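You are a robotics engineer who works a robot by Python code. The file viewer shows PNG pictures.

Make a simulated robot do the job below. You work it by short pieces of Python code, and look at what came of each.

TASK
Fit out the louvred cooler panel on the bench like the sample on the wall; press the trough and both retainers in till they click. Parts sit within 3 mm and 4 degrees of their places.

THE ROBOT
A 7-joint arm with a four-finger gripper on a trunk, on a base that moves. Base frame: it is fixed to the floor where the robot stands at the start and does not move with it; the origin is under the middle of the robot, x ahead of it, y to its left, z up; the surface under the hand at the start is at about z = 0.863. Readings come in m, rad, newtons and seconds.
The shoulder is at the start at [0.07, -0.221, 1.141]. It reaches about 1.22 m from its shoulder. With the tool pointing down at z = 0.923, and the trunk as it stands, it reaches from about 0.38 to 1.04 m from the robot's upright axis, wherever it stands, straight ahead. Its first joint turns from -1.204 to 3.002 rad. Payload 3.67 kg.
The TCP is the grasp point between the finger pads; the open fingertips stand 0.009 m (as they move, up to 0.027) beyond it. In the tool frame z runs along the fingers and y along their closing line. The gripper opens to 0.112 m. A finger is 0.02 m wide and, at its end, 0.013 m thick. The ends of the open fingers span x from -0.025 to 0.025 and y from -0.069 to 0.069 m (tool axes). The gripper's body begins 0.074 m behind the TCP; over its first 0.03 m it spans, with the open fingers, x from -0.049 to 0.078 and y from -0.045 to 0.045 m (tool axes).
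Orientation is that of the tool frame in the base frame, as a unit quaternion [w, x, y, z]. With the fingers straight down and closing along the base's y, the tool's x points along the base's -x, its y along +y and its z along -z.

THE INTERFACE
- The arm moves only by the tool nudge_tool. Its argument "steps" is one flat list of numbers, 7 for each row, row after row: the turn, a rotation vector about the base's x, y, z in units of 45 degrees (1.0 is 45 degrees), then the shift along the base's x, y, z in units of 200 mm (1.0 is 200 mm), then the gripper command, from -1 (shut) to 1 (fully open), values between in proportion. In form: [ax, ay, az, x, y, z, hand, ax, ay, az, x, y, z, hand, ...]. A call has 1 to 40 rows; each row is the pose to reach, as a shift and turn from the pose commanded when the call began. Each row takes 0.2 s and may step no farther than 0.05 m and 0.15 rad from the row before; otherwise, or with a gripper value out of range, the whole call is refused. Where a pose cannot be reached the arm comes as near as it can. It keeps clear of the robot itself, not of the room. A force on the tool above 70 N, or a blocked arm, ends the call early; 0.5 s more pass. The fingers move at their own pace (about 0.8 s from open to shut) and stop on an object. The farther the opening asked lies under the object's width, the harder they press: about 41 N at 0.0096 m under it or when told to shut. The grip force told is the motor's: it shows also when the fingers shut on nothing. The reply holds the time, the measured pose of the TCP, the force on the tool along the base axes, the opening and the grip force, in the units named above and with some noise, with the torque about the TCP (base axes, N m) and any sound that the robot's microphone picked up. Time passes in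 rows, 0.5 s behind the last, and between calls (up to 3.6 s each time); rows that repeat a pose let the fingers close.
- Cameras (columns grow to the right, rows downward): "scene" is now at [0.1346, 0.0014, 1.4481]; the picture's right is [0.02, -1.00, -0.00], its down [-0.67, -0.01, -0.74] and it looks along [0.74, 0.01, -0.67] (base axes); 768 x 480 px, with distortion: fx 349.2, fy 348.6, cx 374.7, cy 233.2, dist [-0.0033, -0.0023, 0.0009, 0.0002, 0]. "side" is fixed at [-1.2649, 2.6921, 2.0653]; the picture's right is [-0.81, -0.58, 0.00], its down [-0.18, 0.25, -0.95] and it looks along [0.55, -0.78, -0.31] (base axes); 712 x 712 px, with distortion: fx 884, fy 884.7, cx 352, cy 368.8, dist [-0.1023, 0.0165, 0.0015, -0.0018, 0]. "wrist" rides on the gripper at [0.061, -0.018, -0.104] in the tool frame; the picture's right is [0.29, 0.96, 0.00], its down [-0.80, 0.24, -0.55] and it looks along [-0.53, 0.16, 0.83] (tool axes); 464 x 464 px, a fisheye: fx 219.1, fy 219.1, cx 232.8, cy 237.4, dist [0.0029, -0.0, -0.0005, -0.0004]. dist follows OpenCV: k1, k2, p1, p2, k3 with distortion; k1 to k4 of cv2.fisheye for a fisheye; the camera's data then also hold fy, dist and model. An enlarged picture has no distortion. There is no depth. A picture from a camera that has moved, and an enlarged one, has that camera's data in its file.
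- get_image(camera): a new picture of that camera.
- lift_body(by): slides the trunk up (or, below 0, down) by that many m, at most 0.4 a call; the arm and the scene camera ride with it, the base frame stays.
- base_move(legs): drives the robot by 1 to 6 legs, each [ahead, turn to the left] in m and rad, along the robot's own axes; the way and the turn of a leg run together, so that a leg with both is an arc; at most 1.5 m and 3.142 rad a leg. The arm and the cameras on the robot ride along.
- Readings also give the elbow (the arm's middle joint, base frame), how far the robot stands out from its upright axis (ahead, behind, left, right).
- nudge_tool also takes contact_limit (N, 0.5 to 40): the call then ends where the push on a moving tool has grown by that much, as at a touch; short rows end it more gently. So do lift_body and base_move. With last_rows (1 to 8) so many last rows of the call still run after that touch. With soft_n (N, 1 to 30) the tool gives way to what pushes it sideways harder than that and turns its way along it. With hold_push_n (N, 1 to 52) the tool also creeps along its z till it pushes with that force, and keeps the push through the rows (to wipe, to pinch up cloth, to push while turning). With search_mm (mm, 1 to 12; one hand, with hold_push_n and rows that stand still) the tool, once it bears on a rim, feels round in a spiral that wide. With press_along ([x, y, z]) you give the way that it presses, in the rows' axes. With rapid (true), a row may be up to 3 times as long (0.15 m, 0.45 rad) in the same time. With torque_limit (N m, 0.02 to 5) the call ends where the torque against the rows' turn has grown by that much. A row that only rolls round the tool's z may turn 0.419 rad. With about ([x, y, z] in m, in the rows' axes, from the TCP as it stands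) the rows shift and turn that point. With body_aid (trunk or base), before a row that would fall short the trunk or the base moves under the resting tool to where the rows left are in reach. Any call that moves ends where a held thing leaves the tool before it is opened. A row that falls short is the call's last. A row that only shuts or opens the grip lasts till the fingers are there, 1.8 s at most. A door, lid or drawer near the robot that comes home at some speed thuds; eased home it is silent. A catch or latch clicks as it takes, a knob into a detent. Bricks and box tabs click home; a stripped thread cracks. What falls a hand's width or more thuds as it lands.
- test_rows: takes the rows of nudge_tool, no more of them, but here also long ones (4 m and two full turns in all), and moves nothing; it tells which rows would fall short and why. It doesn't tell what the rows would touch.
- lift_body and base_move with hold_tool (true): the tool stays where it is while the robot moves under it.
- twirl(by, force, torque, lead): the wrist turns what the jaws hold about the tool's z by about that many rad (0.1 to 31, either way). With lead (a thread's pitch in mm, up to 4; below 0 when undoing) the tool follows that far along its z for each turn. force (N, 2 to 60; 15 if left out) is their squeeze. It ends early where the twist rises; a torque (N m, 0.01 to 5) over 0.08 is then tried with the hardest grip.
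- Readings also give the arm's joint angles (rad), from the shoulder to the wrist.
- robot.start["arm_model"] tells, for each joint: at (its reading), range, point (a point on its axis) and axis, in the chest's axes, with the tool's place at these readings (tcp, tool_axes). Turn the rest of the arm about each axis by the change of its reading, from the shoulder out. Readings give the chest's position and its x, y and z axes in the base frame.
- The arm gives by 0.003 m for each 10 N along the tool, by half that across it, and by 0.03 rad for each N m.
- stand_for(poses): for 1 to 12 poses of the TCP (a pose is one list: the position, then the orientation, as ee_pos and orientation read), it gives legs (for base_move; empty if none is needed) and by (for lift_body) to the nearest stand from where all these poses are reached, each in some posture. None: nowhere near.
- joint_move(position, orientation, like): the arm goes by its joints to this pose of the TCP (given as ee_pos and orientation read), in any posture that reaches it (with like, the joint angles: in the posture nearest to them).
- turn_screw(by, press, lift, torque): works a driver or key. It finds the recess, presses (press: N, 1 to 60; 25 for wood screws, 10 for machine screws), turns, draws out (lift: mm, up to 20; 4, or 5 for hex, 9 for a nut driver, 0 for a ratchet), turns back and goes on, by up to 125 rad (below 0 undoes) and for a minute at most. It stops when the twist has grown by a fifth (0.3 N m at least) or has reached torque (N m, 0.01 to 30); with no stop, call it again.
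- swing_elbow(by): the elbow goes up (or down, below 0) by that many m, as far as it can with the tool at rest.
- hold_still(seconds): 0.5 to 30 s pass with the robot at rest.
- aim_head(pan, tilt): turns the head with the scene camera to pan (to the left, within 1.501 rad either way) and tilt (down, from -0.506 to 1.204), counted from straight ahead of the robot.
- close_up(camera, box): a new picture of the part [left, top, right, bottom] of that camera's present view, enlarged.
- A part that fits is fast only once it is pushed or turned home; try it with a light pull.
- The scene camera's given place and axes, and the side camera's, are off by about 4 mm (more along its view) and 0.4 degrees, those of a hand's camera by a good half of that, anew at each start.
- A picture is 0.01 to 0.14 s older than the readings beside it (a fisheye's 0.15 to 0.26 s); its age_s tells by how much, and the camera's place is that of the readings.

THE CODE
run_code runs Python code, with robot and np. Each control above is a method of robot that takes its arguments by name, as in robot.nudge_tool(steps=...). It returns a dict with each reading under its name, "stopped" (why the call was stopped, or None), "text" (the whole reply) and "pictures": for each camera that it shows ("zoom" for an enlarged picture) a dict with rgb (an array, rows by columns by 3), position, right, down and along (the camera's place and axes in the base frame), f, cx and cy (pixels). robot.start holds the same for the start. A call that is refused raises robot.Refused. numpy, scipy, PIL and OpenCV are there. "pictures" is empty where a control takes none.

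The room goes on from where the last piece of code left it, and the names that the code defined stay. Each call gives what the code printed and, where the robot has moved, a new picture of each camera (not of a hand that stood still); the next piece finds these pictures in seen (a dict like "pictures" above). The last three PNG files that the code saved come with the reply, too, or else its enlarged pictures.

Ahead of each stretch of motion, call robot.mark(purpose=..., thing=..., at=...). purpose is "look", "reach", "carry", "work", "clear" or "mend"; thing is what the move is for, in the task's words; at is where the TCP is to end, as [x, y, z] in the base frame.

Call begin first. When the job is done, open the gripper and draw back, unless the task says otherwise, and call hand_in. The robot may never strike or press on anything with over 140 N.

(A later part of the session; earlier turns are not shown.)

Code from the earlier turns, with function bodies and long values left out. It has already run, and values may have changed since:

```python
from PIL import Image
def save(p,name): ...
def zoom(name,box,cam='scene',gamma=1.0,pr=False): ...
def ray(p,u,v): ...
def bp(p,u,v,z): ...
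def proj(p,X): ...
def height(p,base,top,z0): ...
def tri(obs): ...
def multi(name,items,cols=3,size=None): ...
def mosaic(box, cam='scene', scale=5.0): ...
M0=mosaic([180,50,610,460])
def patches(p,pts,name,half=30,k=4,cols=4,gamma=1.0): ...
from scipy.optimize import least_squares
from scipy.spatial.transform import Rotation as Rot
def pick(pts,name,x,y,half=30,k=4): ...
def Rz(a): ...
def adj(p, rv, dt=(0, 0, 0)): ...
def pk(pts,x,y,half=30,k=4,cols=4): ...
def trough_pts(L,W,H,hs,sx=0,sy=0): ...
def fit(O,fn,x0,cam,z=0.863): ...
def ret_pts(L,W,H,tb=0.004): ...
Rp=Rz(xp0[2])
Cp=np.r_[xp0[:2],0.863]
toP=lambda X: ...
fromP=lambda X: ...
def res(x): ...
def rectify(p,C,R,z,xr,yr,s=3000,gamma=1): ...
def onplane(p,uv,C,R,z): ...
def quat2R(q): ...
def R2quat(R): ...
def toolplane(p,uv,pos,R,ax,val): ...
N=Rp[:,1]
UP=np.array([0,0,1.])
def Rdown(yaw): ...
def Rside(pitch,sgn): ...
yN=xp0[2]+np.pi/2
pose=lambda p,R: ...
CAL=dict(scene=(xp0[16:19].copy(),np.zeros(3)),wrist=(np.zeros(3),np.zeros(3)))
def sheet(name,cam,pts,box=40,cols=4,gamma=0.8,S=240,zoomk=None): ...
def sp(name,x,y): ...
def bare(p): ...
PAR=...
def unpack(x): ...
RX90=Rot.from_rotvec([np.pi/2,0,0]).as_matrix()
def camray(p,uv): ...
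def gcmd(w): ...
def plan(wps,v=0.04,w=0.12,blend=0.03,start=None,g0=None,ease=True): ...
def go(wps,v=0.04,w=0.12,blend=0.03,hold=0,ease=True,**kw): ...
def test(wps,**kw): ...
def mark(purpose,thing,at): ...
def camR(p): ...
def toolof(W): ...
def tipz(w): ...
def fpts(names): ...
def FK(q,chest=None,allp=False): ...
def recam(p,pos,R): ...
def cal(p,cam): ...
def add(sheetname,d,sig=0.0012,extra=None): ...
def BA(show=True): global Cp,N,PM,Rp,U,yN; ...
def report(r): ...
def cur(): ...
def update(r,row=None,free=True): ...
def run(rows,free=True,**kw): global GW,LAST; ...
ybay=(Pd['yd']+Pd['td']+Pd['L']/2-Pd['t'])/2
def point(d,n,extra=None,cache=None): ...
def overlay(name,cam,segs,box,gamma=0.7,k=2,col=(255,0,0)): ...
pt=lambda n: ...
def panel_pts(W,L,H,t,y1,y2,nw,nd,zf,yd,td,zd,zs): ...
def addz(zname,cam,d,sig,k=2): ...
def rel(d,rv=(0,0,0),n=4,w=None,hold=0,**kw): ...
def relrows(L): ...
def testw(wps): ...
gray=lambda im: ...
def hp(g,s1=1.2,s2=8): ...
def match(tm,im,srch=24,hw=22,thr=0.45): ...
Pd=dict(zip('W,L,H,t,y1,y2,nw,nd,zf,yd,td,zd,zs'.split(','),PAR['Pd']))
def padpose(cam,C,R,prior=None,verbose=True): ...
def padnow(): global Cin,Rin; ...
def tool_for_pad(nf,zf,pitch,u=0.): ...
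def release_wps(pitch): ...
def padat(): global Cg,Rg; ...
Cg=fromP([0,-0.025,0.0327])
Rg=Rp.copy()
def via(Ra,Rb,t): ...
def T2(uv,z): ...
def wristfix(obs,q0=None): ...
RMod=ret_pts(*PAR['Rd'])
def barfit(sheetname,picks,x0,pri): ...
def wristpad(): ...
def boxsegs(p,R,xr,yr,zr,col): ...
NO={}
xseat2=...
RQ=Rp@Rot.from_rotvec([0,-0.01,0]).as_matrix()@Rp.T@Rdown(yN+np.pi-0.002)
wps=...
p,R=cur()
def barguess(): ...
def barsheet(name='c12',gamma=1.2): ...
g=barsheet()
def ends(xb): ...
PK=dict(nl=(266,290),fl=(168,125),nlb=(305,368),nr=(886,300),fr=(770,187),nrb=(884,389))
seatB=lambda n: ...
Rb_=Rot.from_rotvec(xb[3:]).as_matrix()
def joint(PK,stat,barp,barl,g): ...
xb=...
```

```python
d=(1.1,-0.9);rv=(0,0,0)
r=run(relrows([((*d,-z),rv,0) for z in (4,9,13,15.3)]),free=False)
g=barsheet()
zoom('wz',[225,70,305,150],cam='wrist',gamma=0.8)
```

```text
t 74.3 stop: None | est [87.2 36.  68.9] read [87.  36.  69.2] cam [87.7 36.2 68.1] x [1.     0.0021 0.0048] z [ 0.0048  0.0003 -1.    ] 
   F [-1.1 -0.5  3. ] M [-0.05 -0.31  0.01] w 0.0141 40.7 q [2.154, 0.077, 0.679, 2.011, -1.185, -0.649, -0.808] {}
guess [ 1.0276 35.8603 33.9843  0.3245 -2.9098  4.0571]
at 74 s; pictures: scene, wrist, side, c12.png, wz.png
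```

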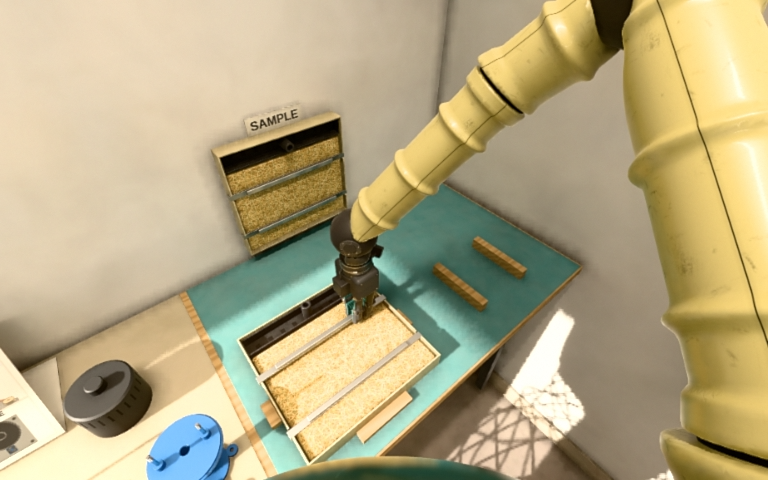

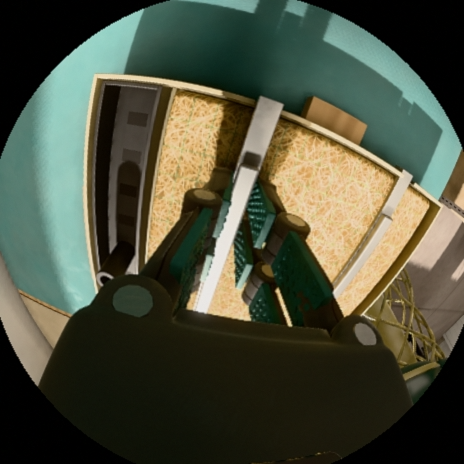

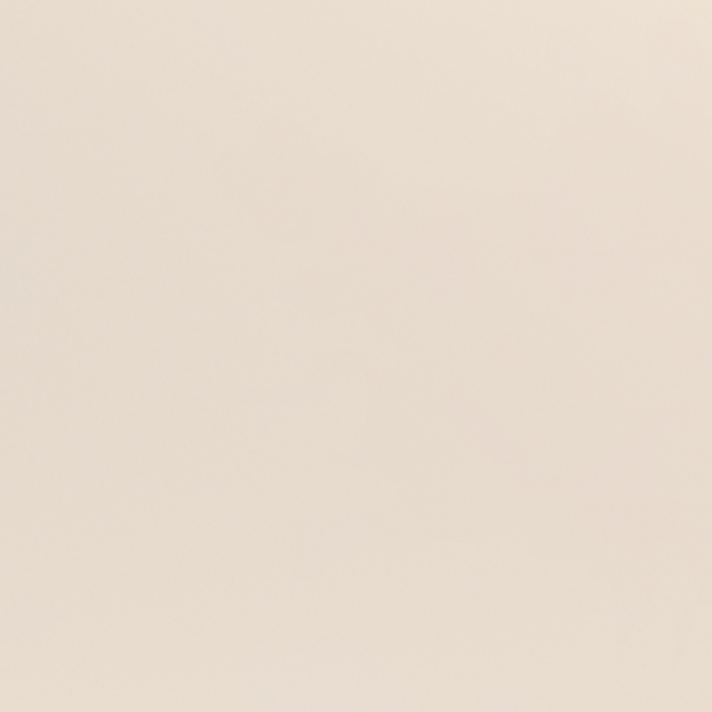

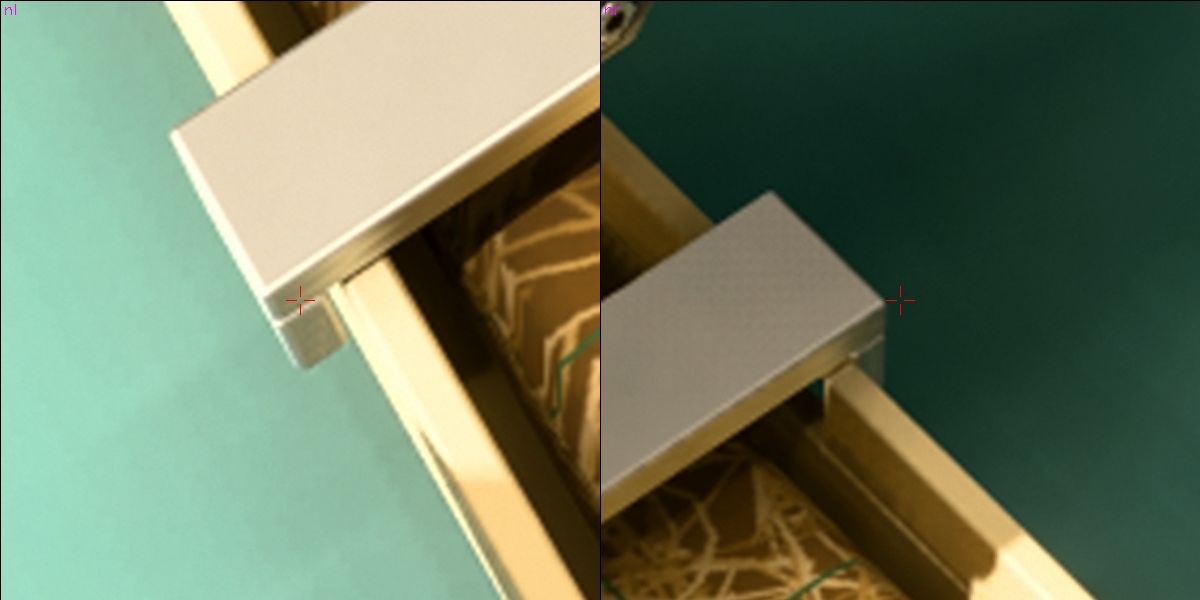

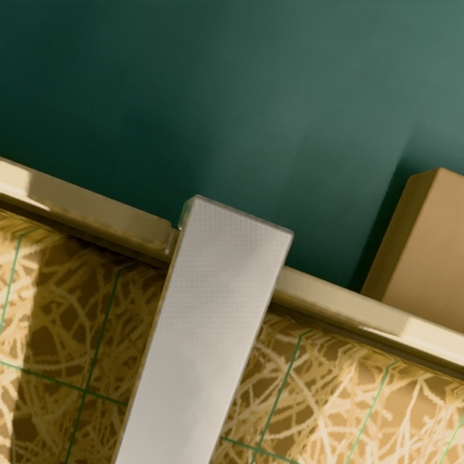

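```python
g[2]=0.0348;g[4]=-0.003
xb=barfit('c12',dict(nl=(265,295),fl=(167,132),nlb=(303,373),nr=(886,301),fr=(772,189)),g,np.array([.01,.01,.0005,.01,.002,.02]));E=ends(xb)
```

```text
bar [-0.6428 36.2044 35.3581 -0.2445 -4.111   0.202 ] sd [0.0851 0.2156 0.331  8.6029 1.7321 1.0928] 1.1436583129196636
ends [[-155.17, 36.17, 42.02], [153.83, 36.24, 43.29]]
at 74 s; pictures: none, as the robot has not moved
```

```python
d=(0.35,1.0);rv=(0,0,0)
r=run(relrows([((*d,0.8),rv,0),((*d,0),rv,0),((*d,-1.6),rv,0)]),free=False)
g=barsheet()
zoom('wz',[225,70,305,150],cam='wrist',gamma=0.8)
```

```text
t 75.4 stop: None | est [86.3 37.2 66.1] read [85.8 37.4 66. ] cam [87.5 36.6 66.5] x [1.     0.0006 0.0085] z [ 0.0085  0.0036 -1.    ] 
   F [-1.1 -0.1 -0.2] M [-0.01 -0.07  0.02] w 0.0141 41.2 q [2.154, 0.073, 0.675, 2.011, -1.189, -0.646, -0.803] {}
guess [ 0.2555 37.3109 30.8614  3.593  -6.6305  2.588 ]
at 75 s; pictures: scene, wrist, side, c12.png, wz.png
```

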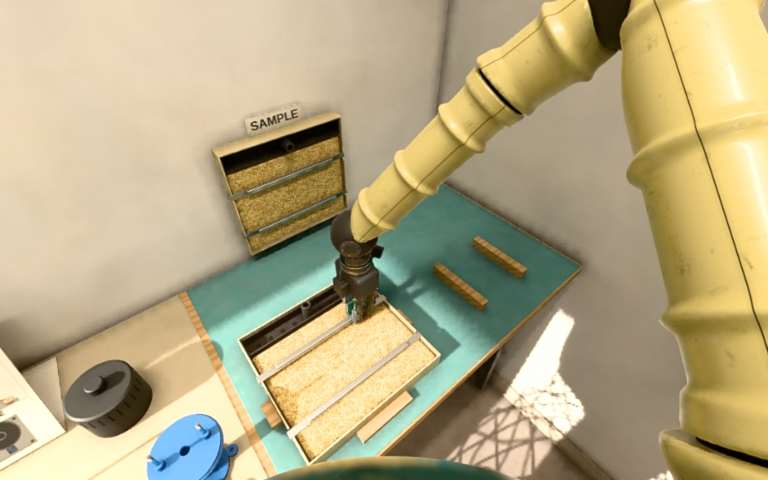

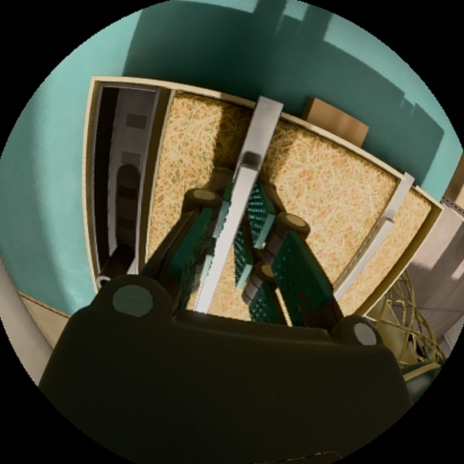

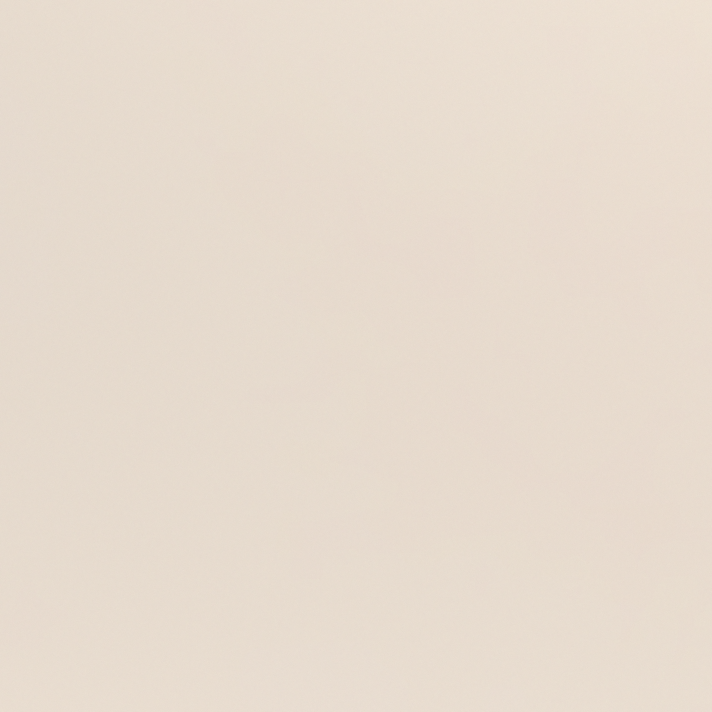

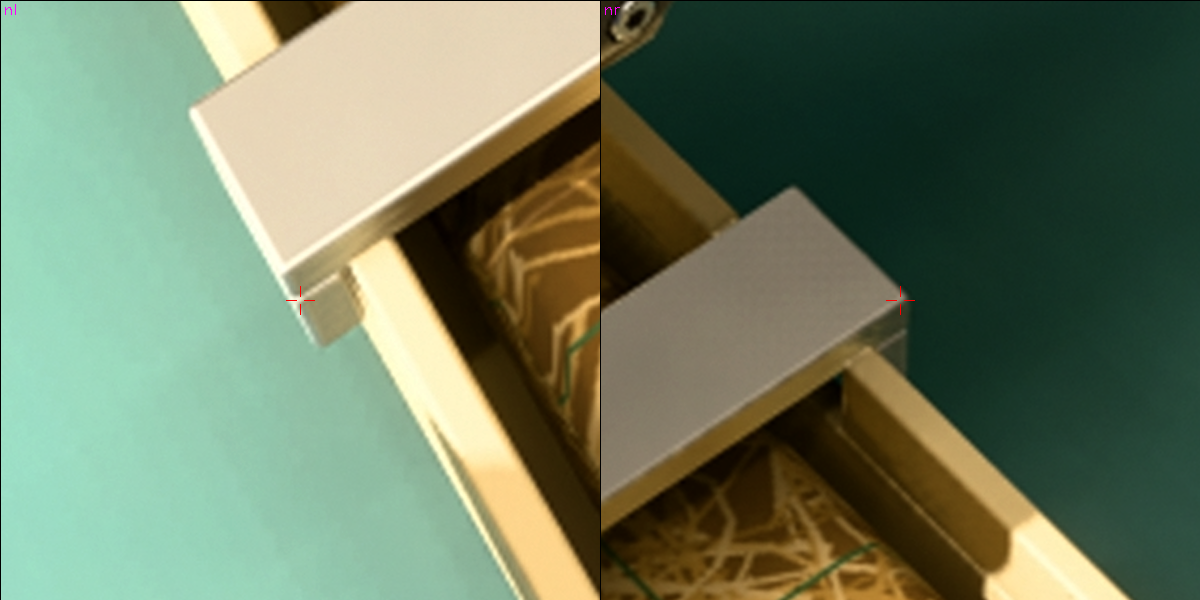

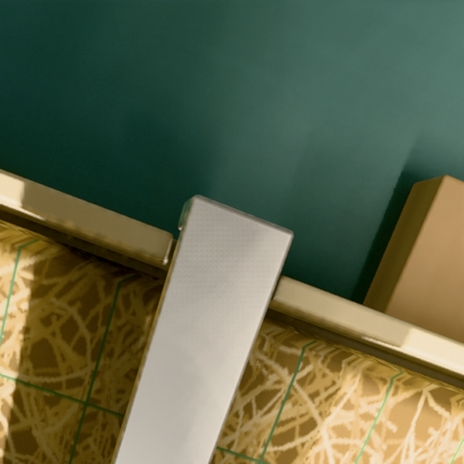

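```python
mark('work','retainer',fromP([0.0865,0.037,0.061]))
d=(0.1,0.1);rv=(0,0,0)
r=run(relrows([((*d,-z),rv,0) for z in (2.5,5,7.5,10,12,14)]),free=False,contact_limit=28)
hA=np.array([xseat2[0],Pd['y1']+0.00015,xseat2[2]])
sheet('c12','scene',{n:fromP(hA+RMod[n]) for n in ['nl','nr']},box=10,gamma=1.0,cols=2,S=600,zoomk=2)
zoom('wz',[180,70,330,270],cam='wrist',gamma=0.8)
```

```text
t 76.8 stop: None | est [87.1 36.6 60. ] read [87.  36.3 60.2] cam [87.3 37.6 59.7] x [1.     0.0001 0.0075] z [ 0.0075  0.0011 -1.    ] 
   F [-1.7 -0.5 20.4] M [-0.14 -0.05 -0.08] w 0.0141 41.0 q [2.142, 0.066, 0.668, 2.002, -1.192, -0.637, -0.803] {'heard': 'snap'}
at 77 s; pictures: scene, wrist, side, c12.png, wz.png
```

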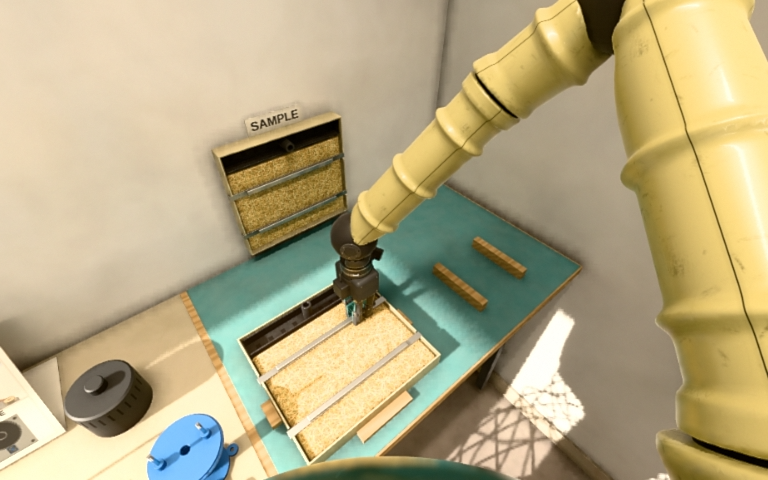

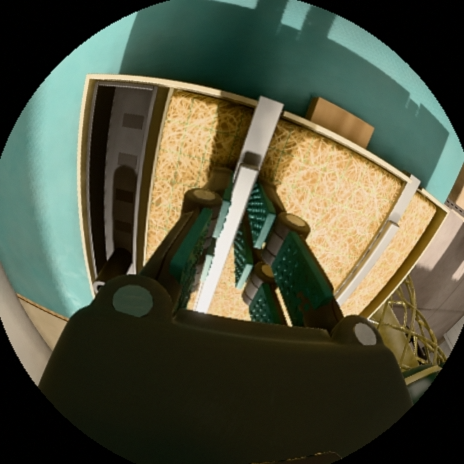

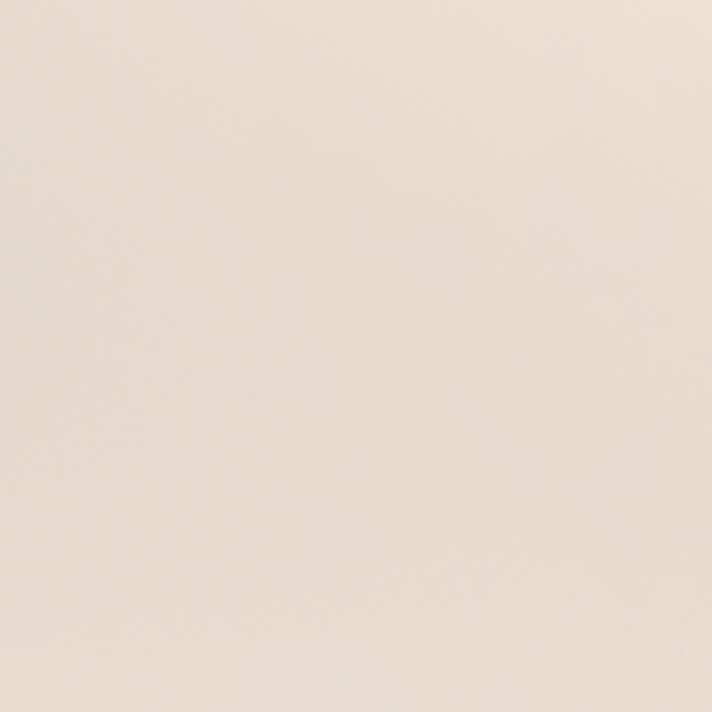

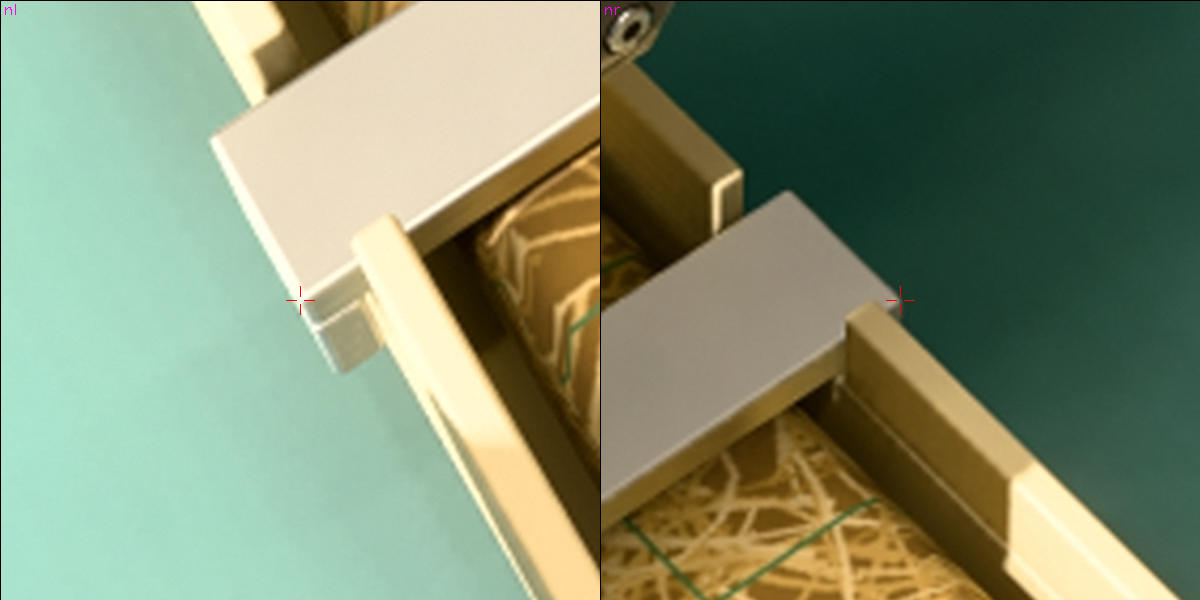

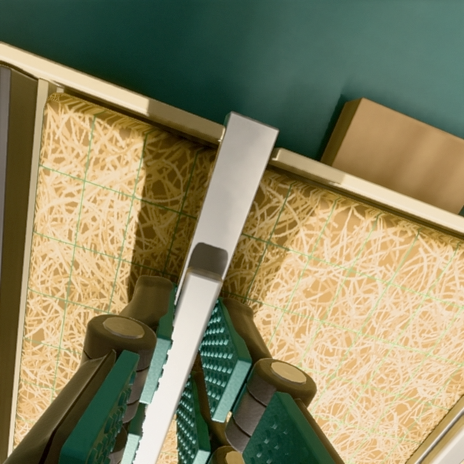

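```python
r=rel((0,0,9.8),n=3,free=False)
sheet('c12','scene',{n:fromP(hA+RMod[n]) for n in ['nl','nr']},box=10,gamma=1.0,cols=2,S=600,zoomk=2)
```

```text
t 77.7 stop: None | est [87.1 36.6 60.1] read [87.  36.3 60.3] cam [87.3 37.6 59.8] x [1.     0.002  0.0082] z [ 0.0082  0.001  -1.    ] 
   F [-3.  -0.8 -9.1] M [ 0.11 -0.03 -0.02] w 0.0141 40.2 q [2.147, 0.065, 0.667, 2.005, -1.192, -0.635, -0.799] {}
at 78 s; pictures: scene, wrist, side, c12.png
```

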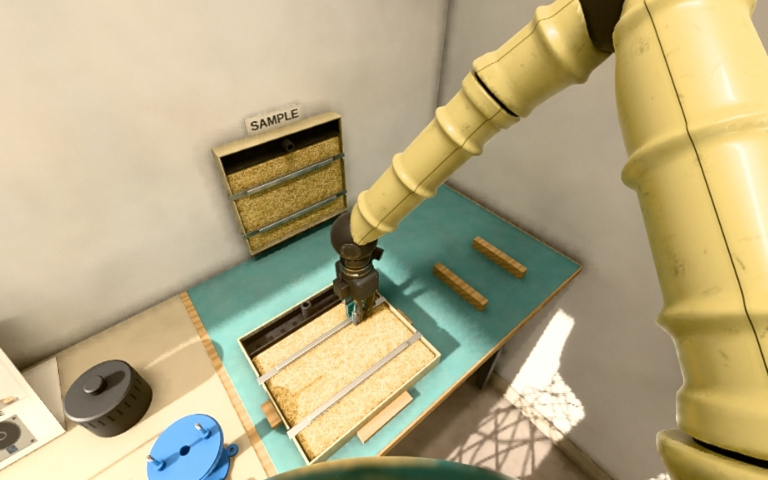

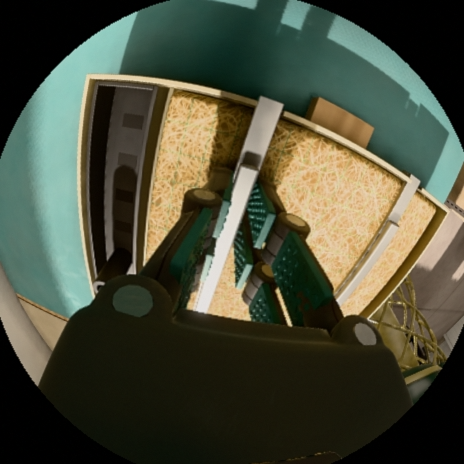

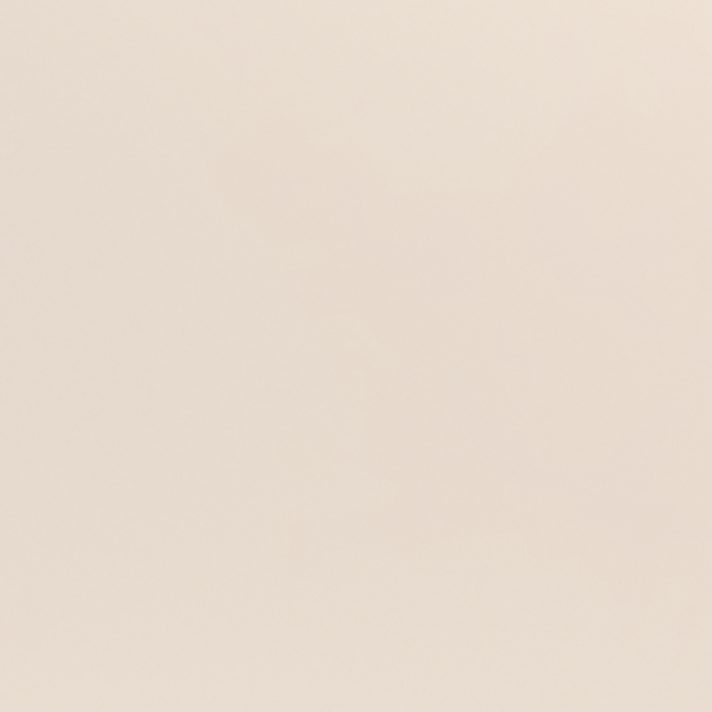

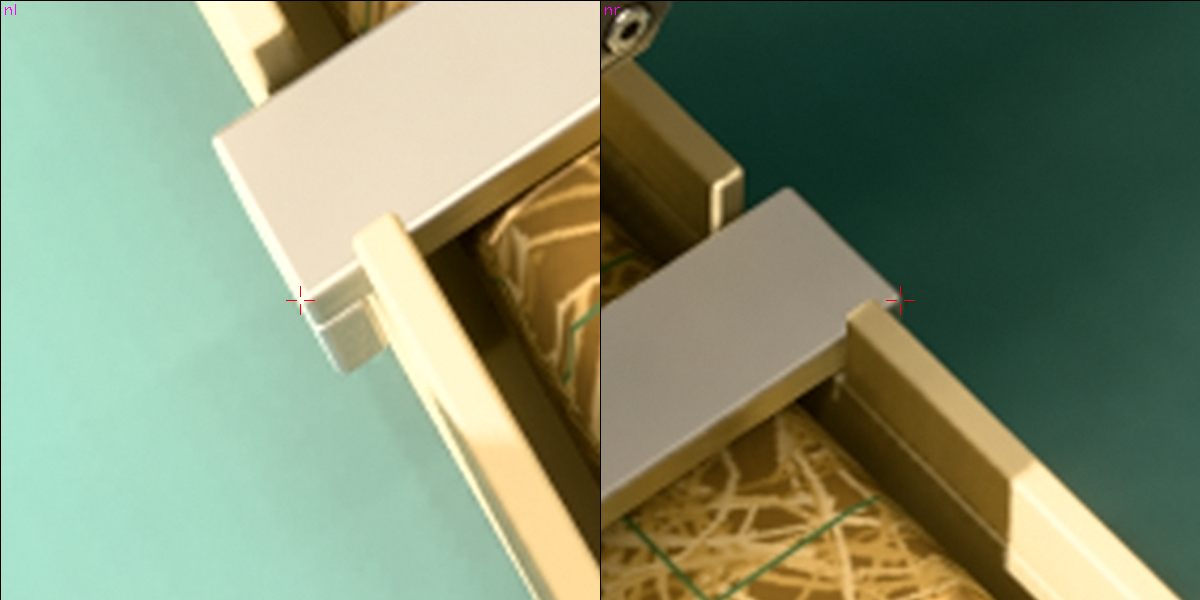

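```python
p,R=cur();endp=fromP([0.21,0.01,0.24])
mark('clear','retainer',endp)
rows=np.r_[relrows([((-0.4,0,-3),(0,0,0),0.0),((-0.4,0,-2),(0,0,0),0.026)]),plan([(p+UP*0.04,R,0.04),(endp,R,0.112)],g0=0.026,blend=0.01)]
r=run(rows,free=False)
MF=cal(mosaic([205,105,450,470]),'scene')
Cg,Rg=padpose(MF,Cg,Rg)
a=rectify(MF,Cp,Rp,0.036,(-0.175,0.175),(-0.165,0.165),s=2000,gamma=1.0)
b=rectify(MF,PAR['S'][:3],Rz(PAR['S'][3])@RX90,0.036,(-0.175,0.175),(-0.165,0.165),s=2000,gamma=0.6)
Image.fromarray(np.hstack([a,b])).save('final.png')
TM=trough_pts(*PAR['Td'])
sheet('cf','scene',{'T.'+n:fromP(np.array(TM[n])+[0,ybay,0.0075]) for n in ['nl','nr']}|{'R1.'+n:fromP(hA+RMod[n]) for n in ['nl','nr']}|{'R2.'+n:seatB(n) for n in ['nl','nr']}|{n:pt(n) for n in ['P.nl','P.fr']},box=10,gamma=0.9)
```

```text
t 80.2 stop: None | est [211.   10.4 243.4] read [211.   10.2 243.6] cam [211.   10.7 242.8] x [1.     0.0021 0.0076] z [ 0.0076  0.0028 -1.    ] 
   F [0.6 0.5 0.2] M [-0.03 -0.02  0.02] w 0.1118 0.0 q [2.349, 0.4, 0.744, 1.998, -1.0, -0.955, -1.162] {}
pad n 66 res 0.06989892319359114 C [  0.9926 -25.8504  32.6888] rot [-0.0007 -0.0006 -0.0029]
at 80 s; pictures: scene, wrist, side, final.png, cf.png
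```

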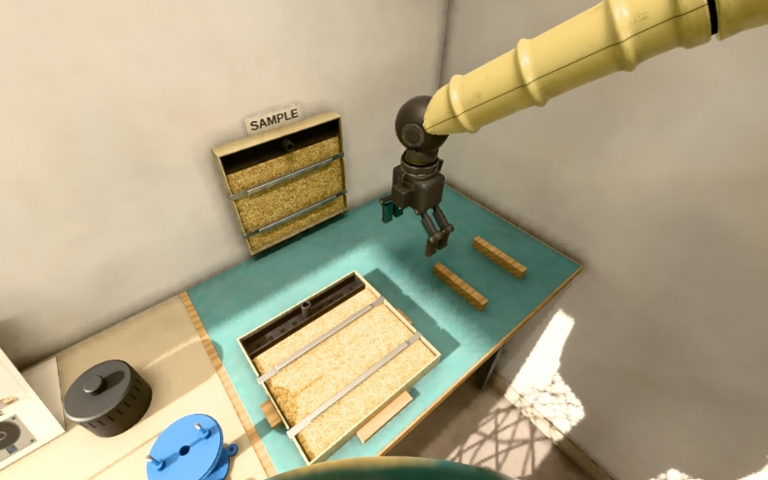

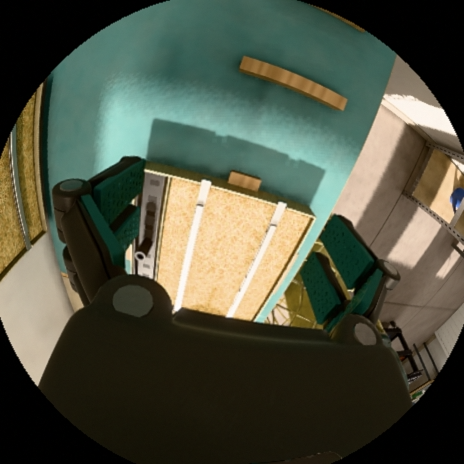

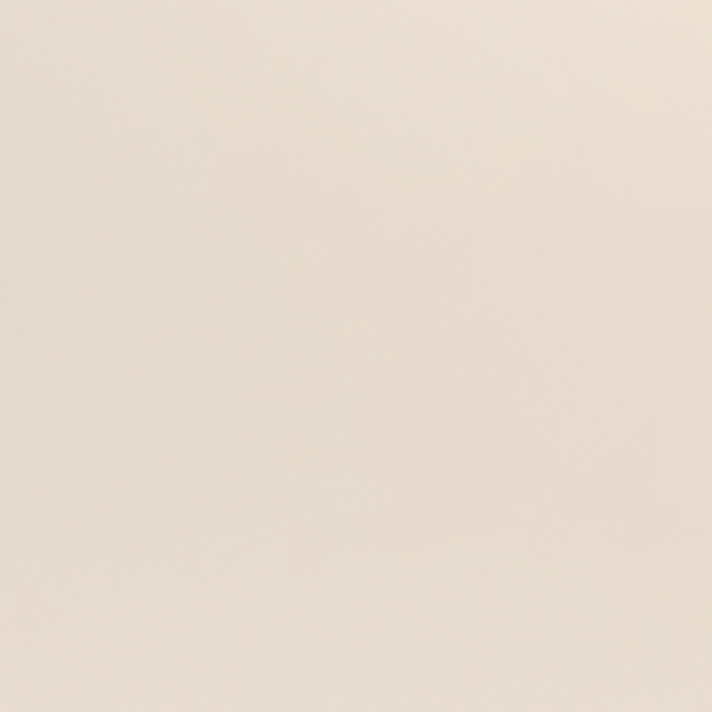

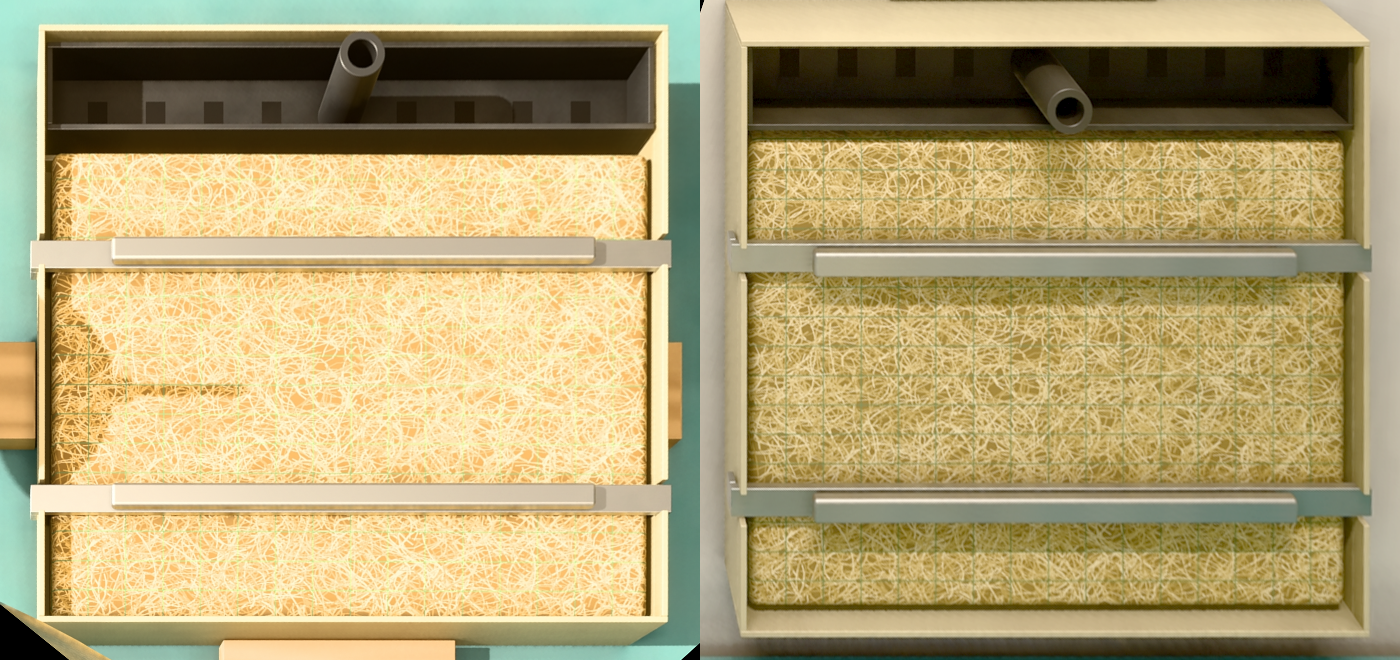

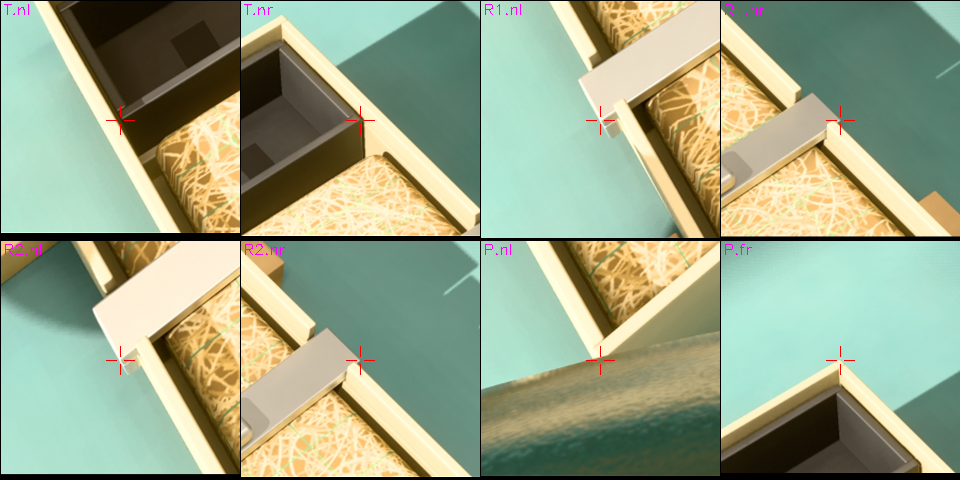

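```python
Rs=Rz(PAR['S'][3])@RX90;Cs=PAR['S'][:3]
for cam in (cal(M0,'scene'),MF):
    C_,R_=padpose(cam,Cs+Rs@[0,-0.024,0.0327],Rs,verbose=False);print('sample pad in its frame',(C_-Cs)@Rs*1000,Rot.from_matrix(Rs.T@R_).as_rotvec())
print('bench pad',toP(Cg)*1000,'bay middle',(Pd['yd']-Pd['L']/2+Pd['t'])*500)
sheet('cs','scene',{n:pt(n) for n in ['S.nl','S.nr','S.fl','S.fr','P.fl','P.fr','P.nr','P.n2b']},box=10,gamma=0.8,S=300,zoomk=1.5)
zoom('wz',[130,150,330,250],cam='wrist',gamma=1.3)
sheet('cw','wrist',{'near':fromP([0.145,-0.144,0.033]),'far':fromP([0.145,0.094,0.033]),'side':fromP([0.151,-0.024,0.033])},box=16,gamma=1.2,S=400,cols=3,zoomk=2)
```

```text
sample pad in its frame [  0.2602 -24.8606  32.7291] [ 0.0007 -0.0011  0.0006]
sample pad in its frame [  0.1582 -24.816   32.959 ] [0.0011 0.0004 0.0007]
bench pad [  0.9926 -25.8504  32.6888] bay middle -23.86415622229718
at 80 s; pictures: cs.png, wz.png, cw.png
```

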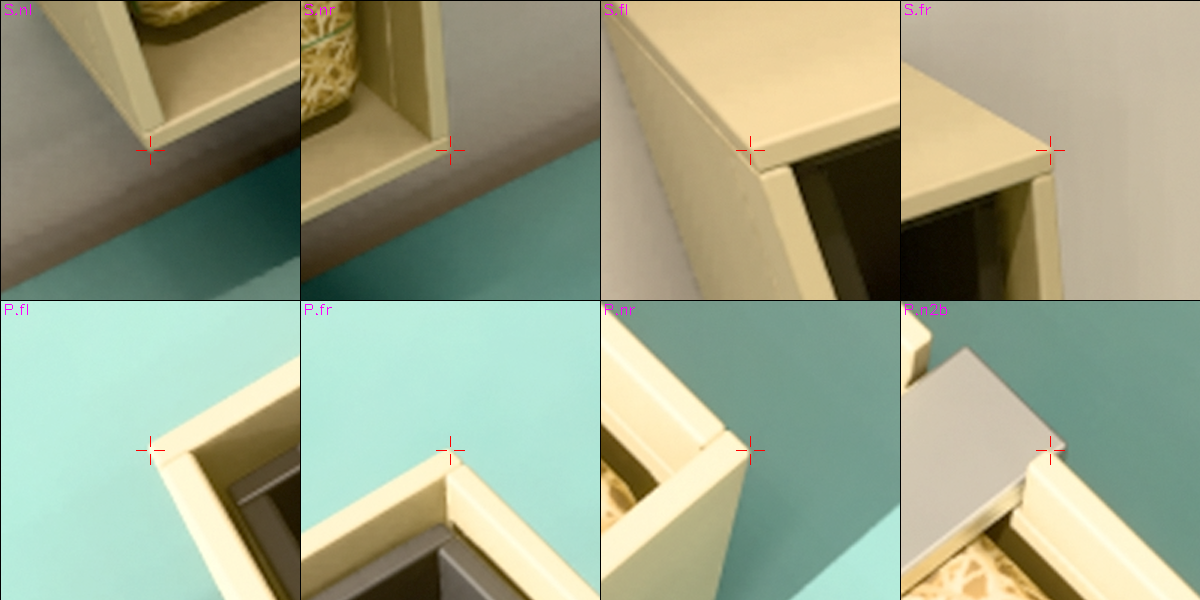

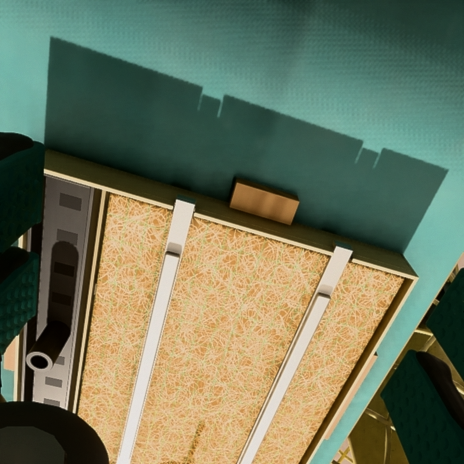

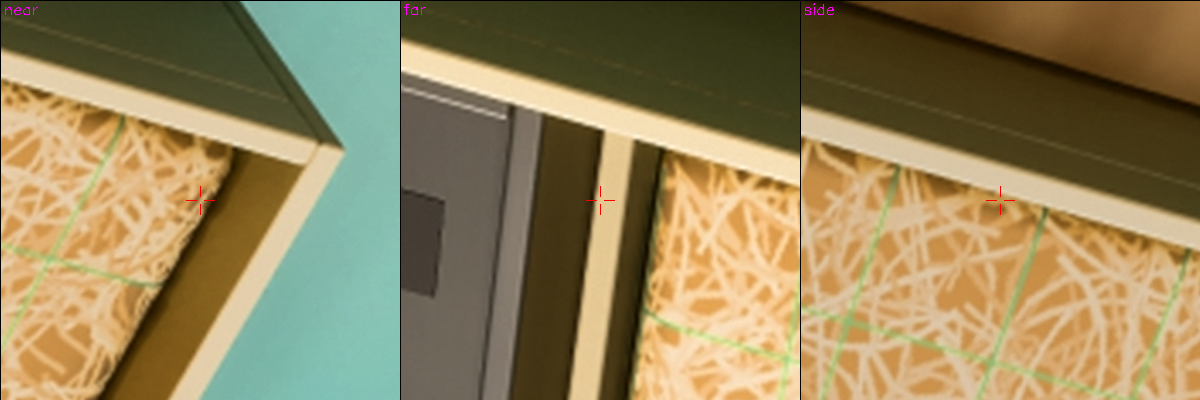

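Request:
hand_in()

```text
Handed in.
```

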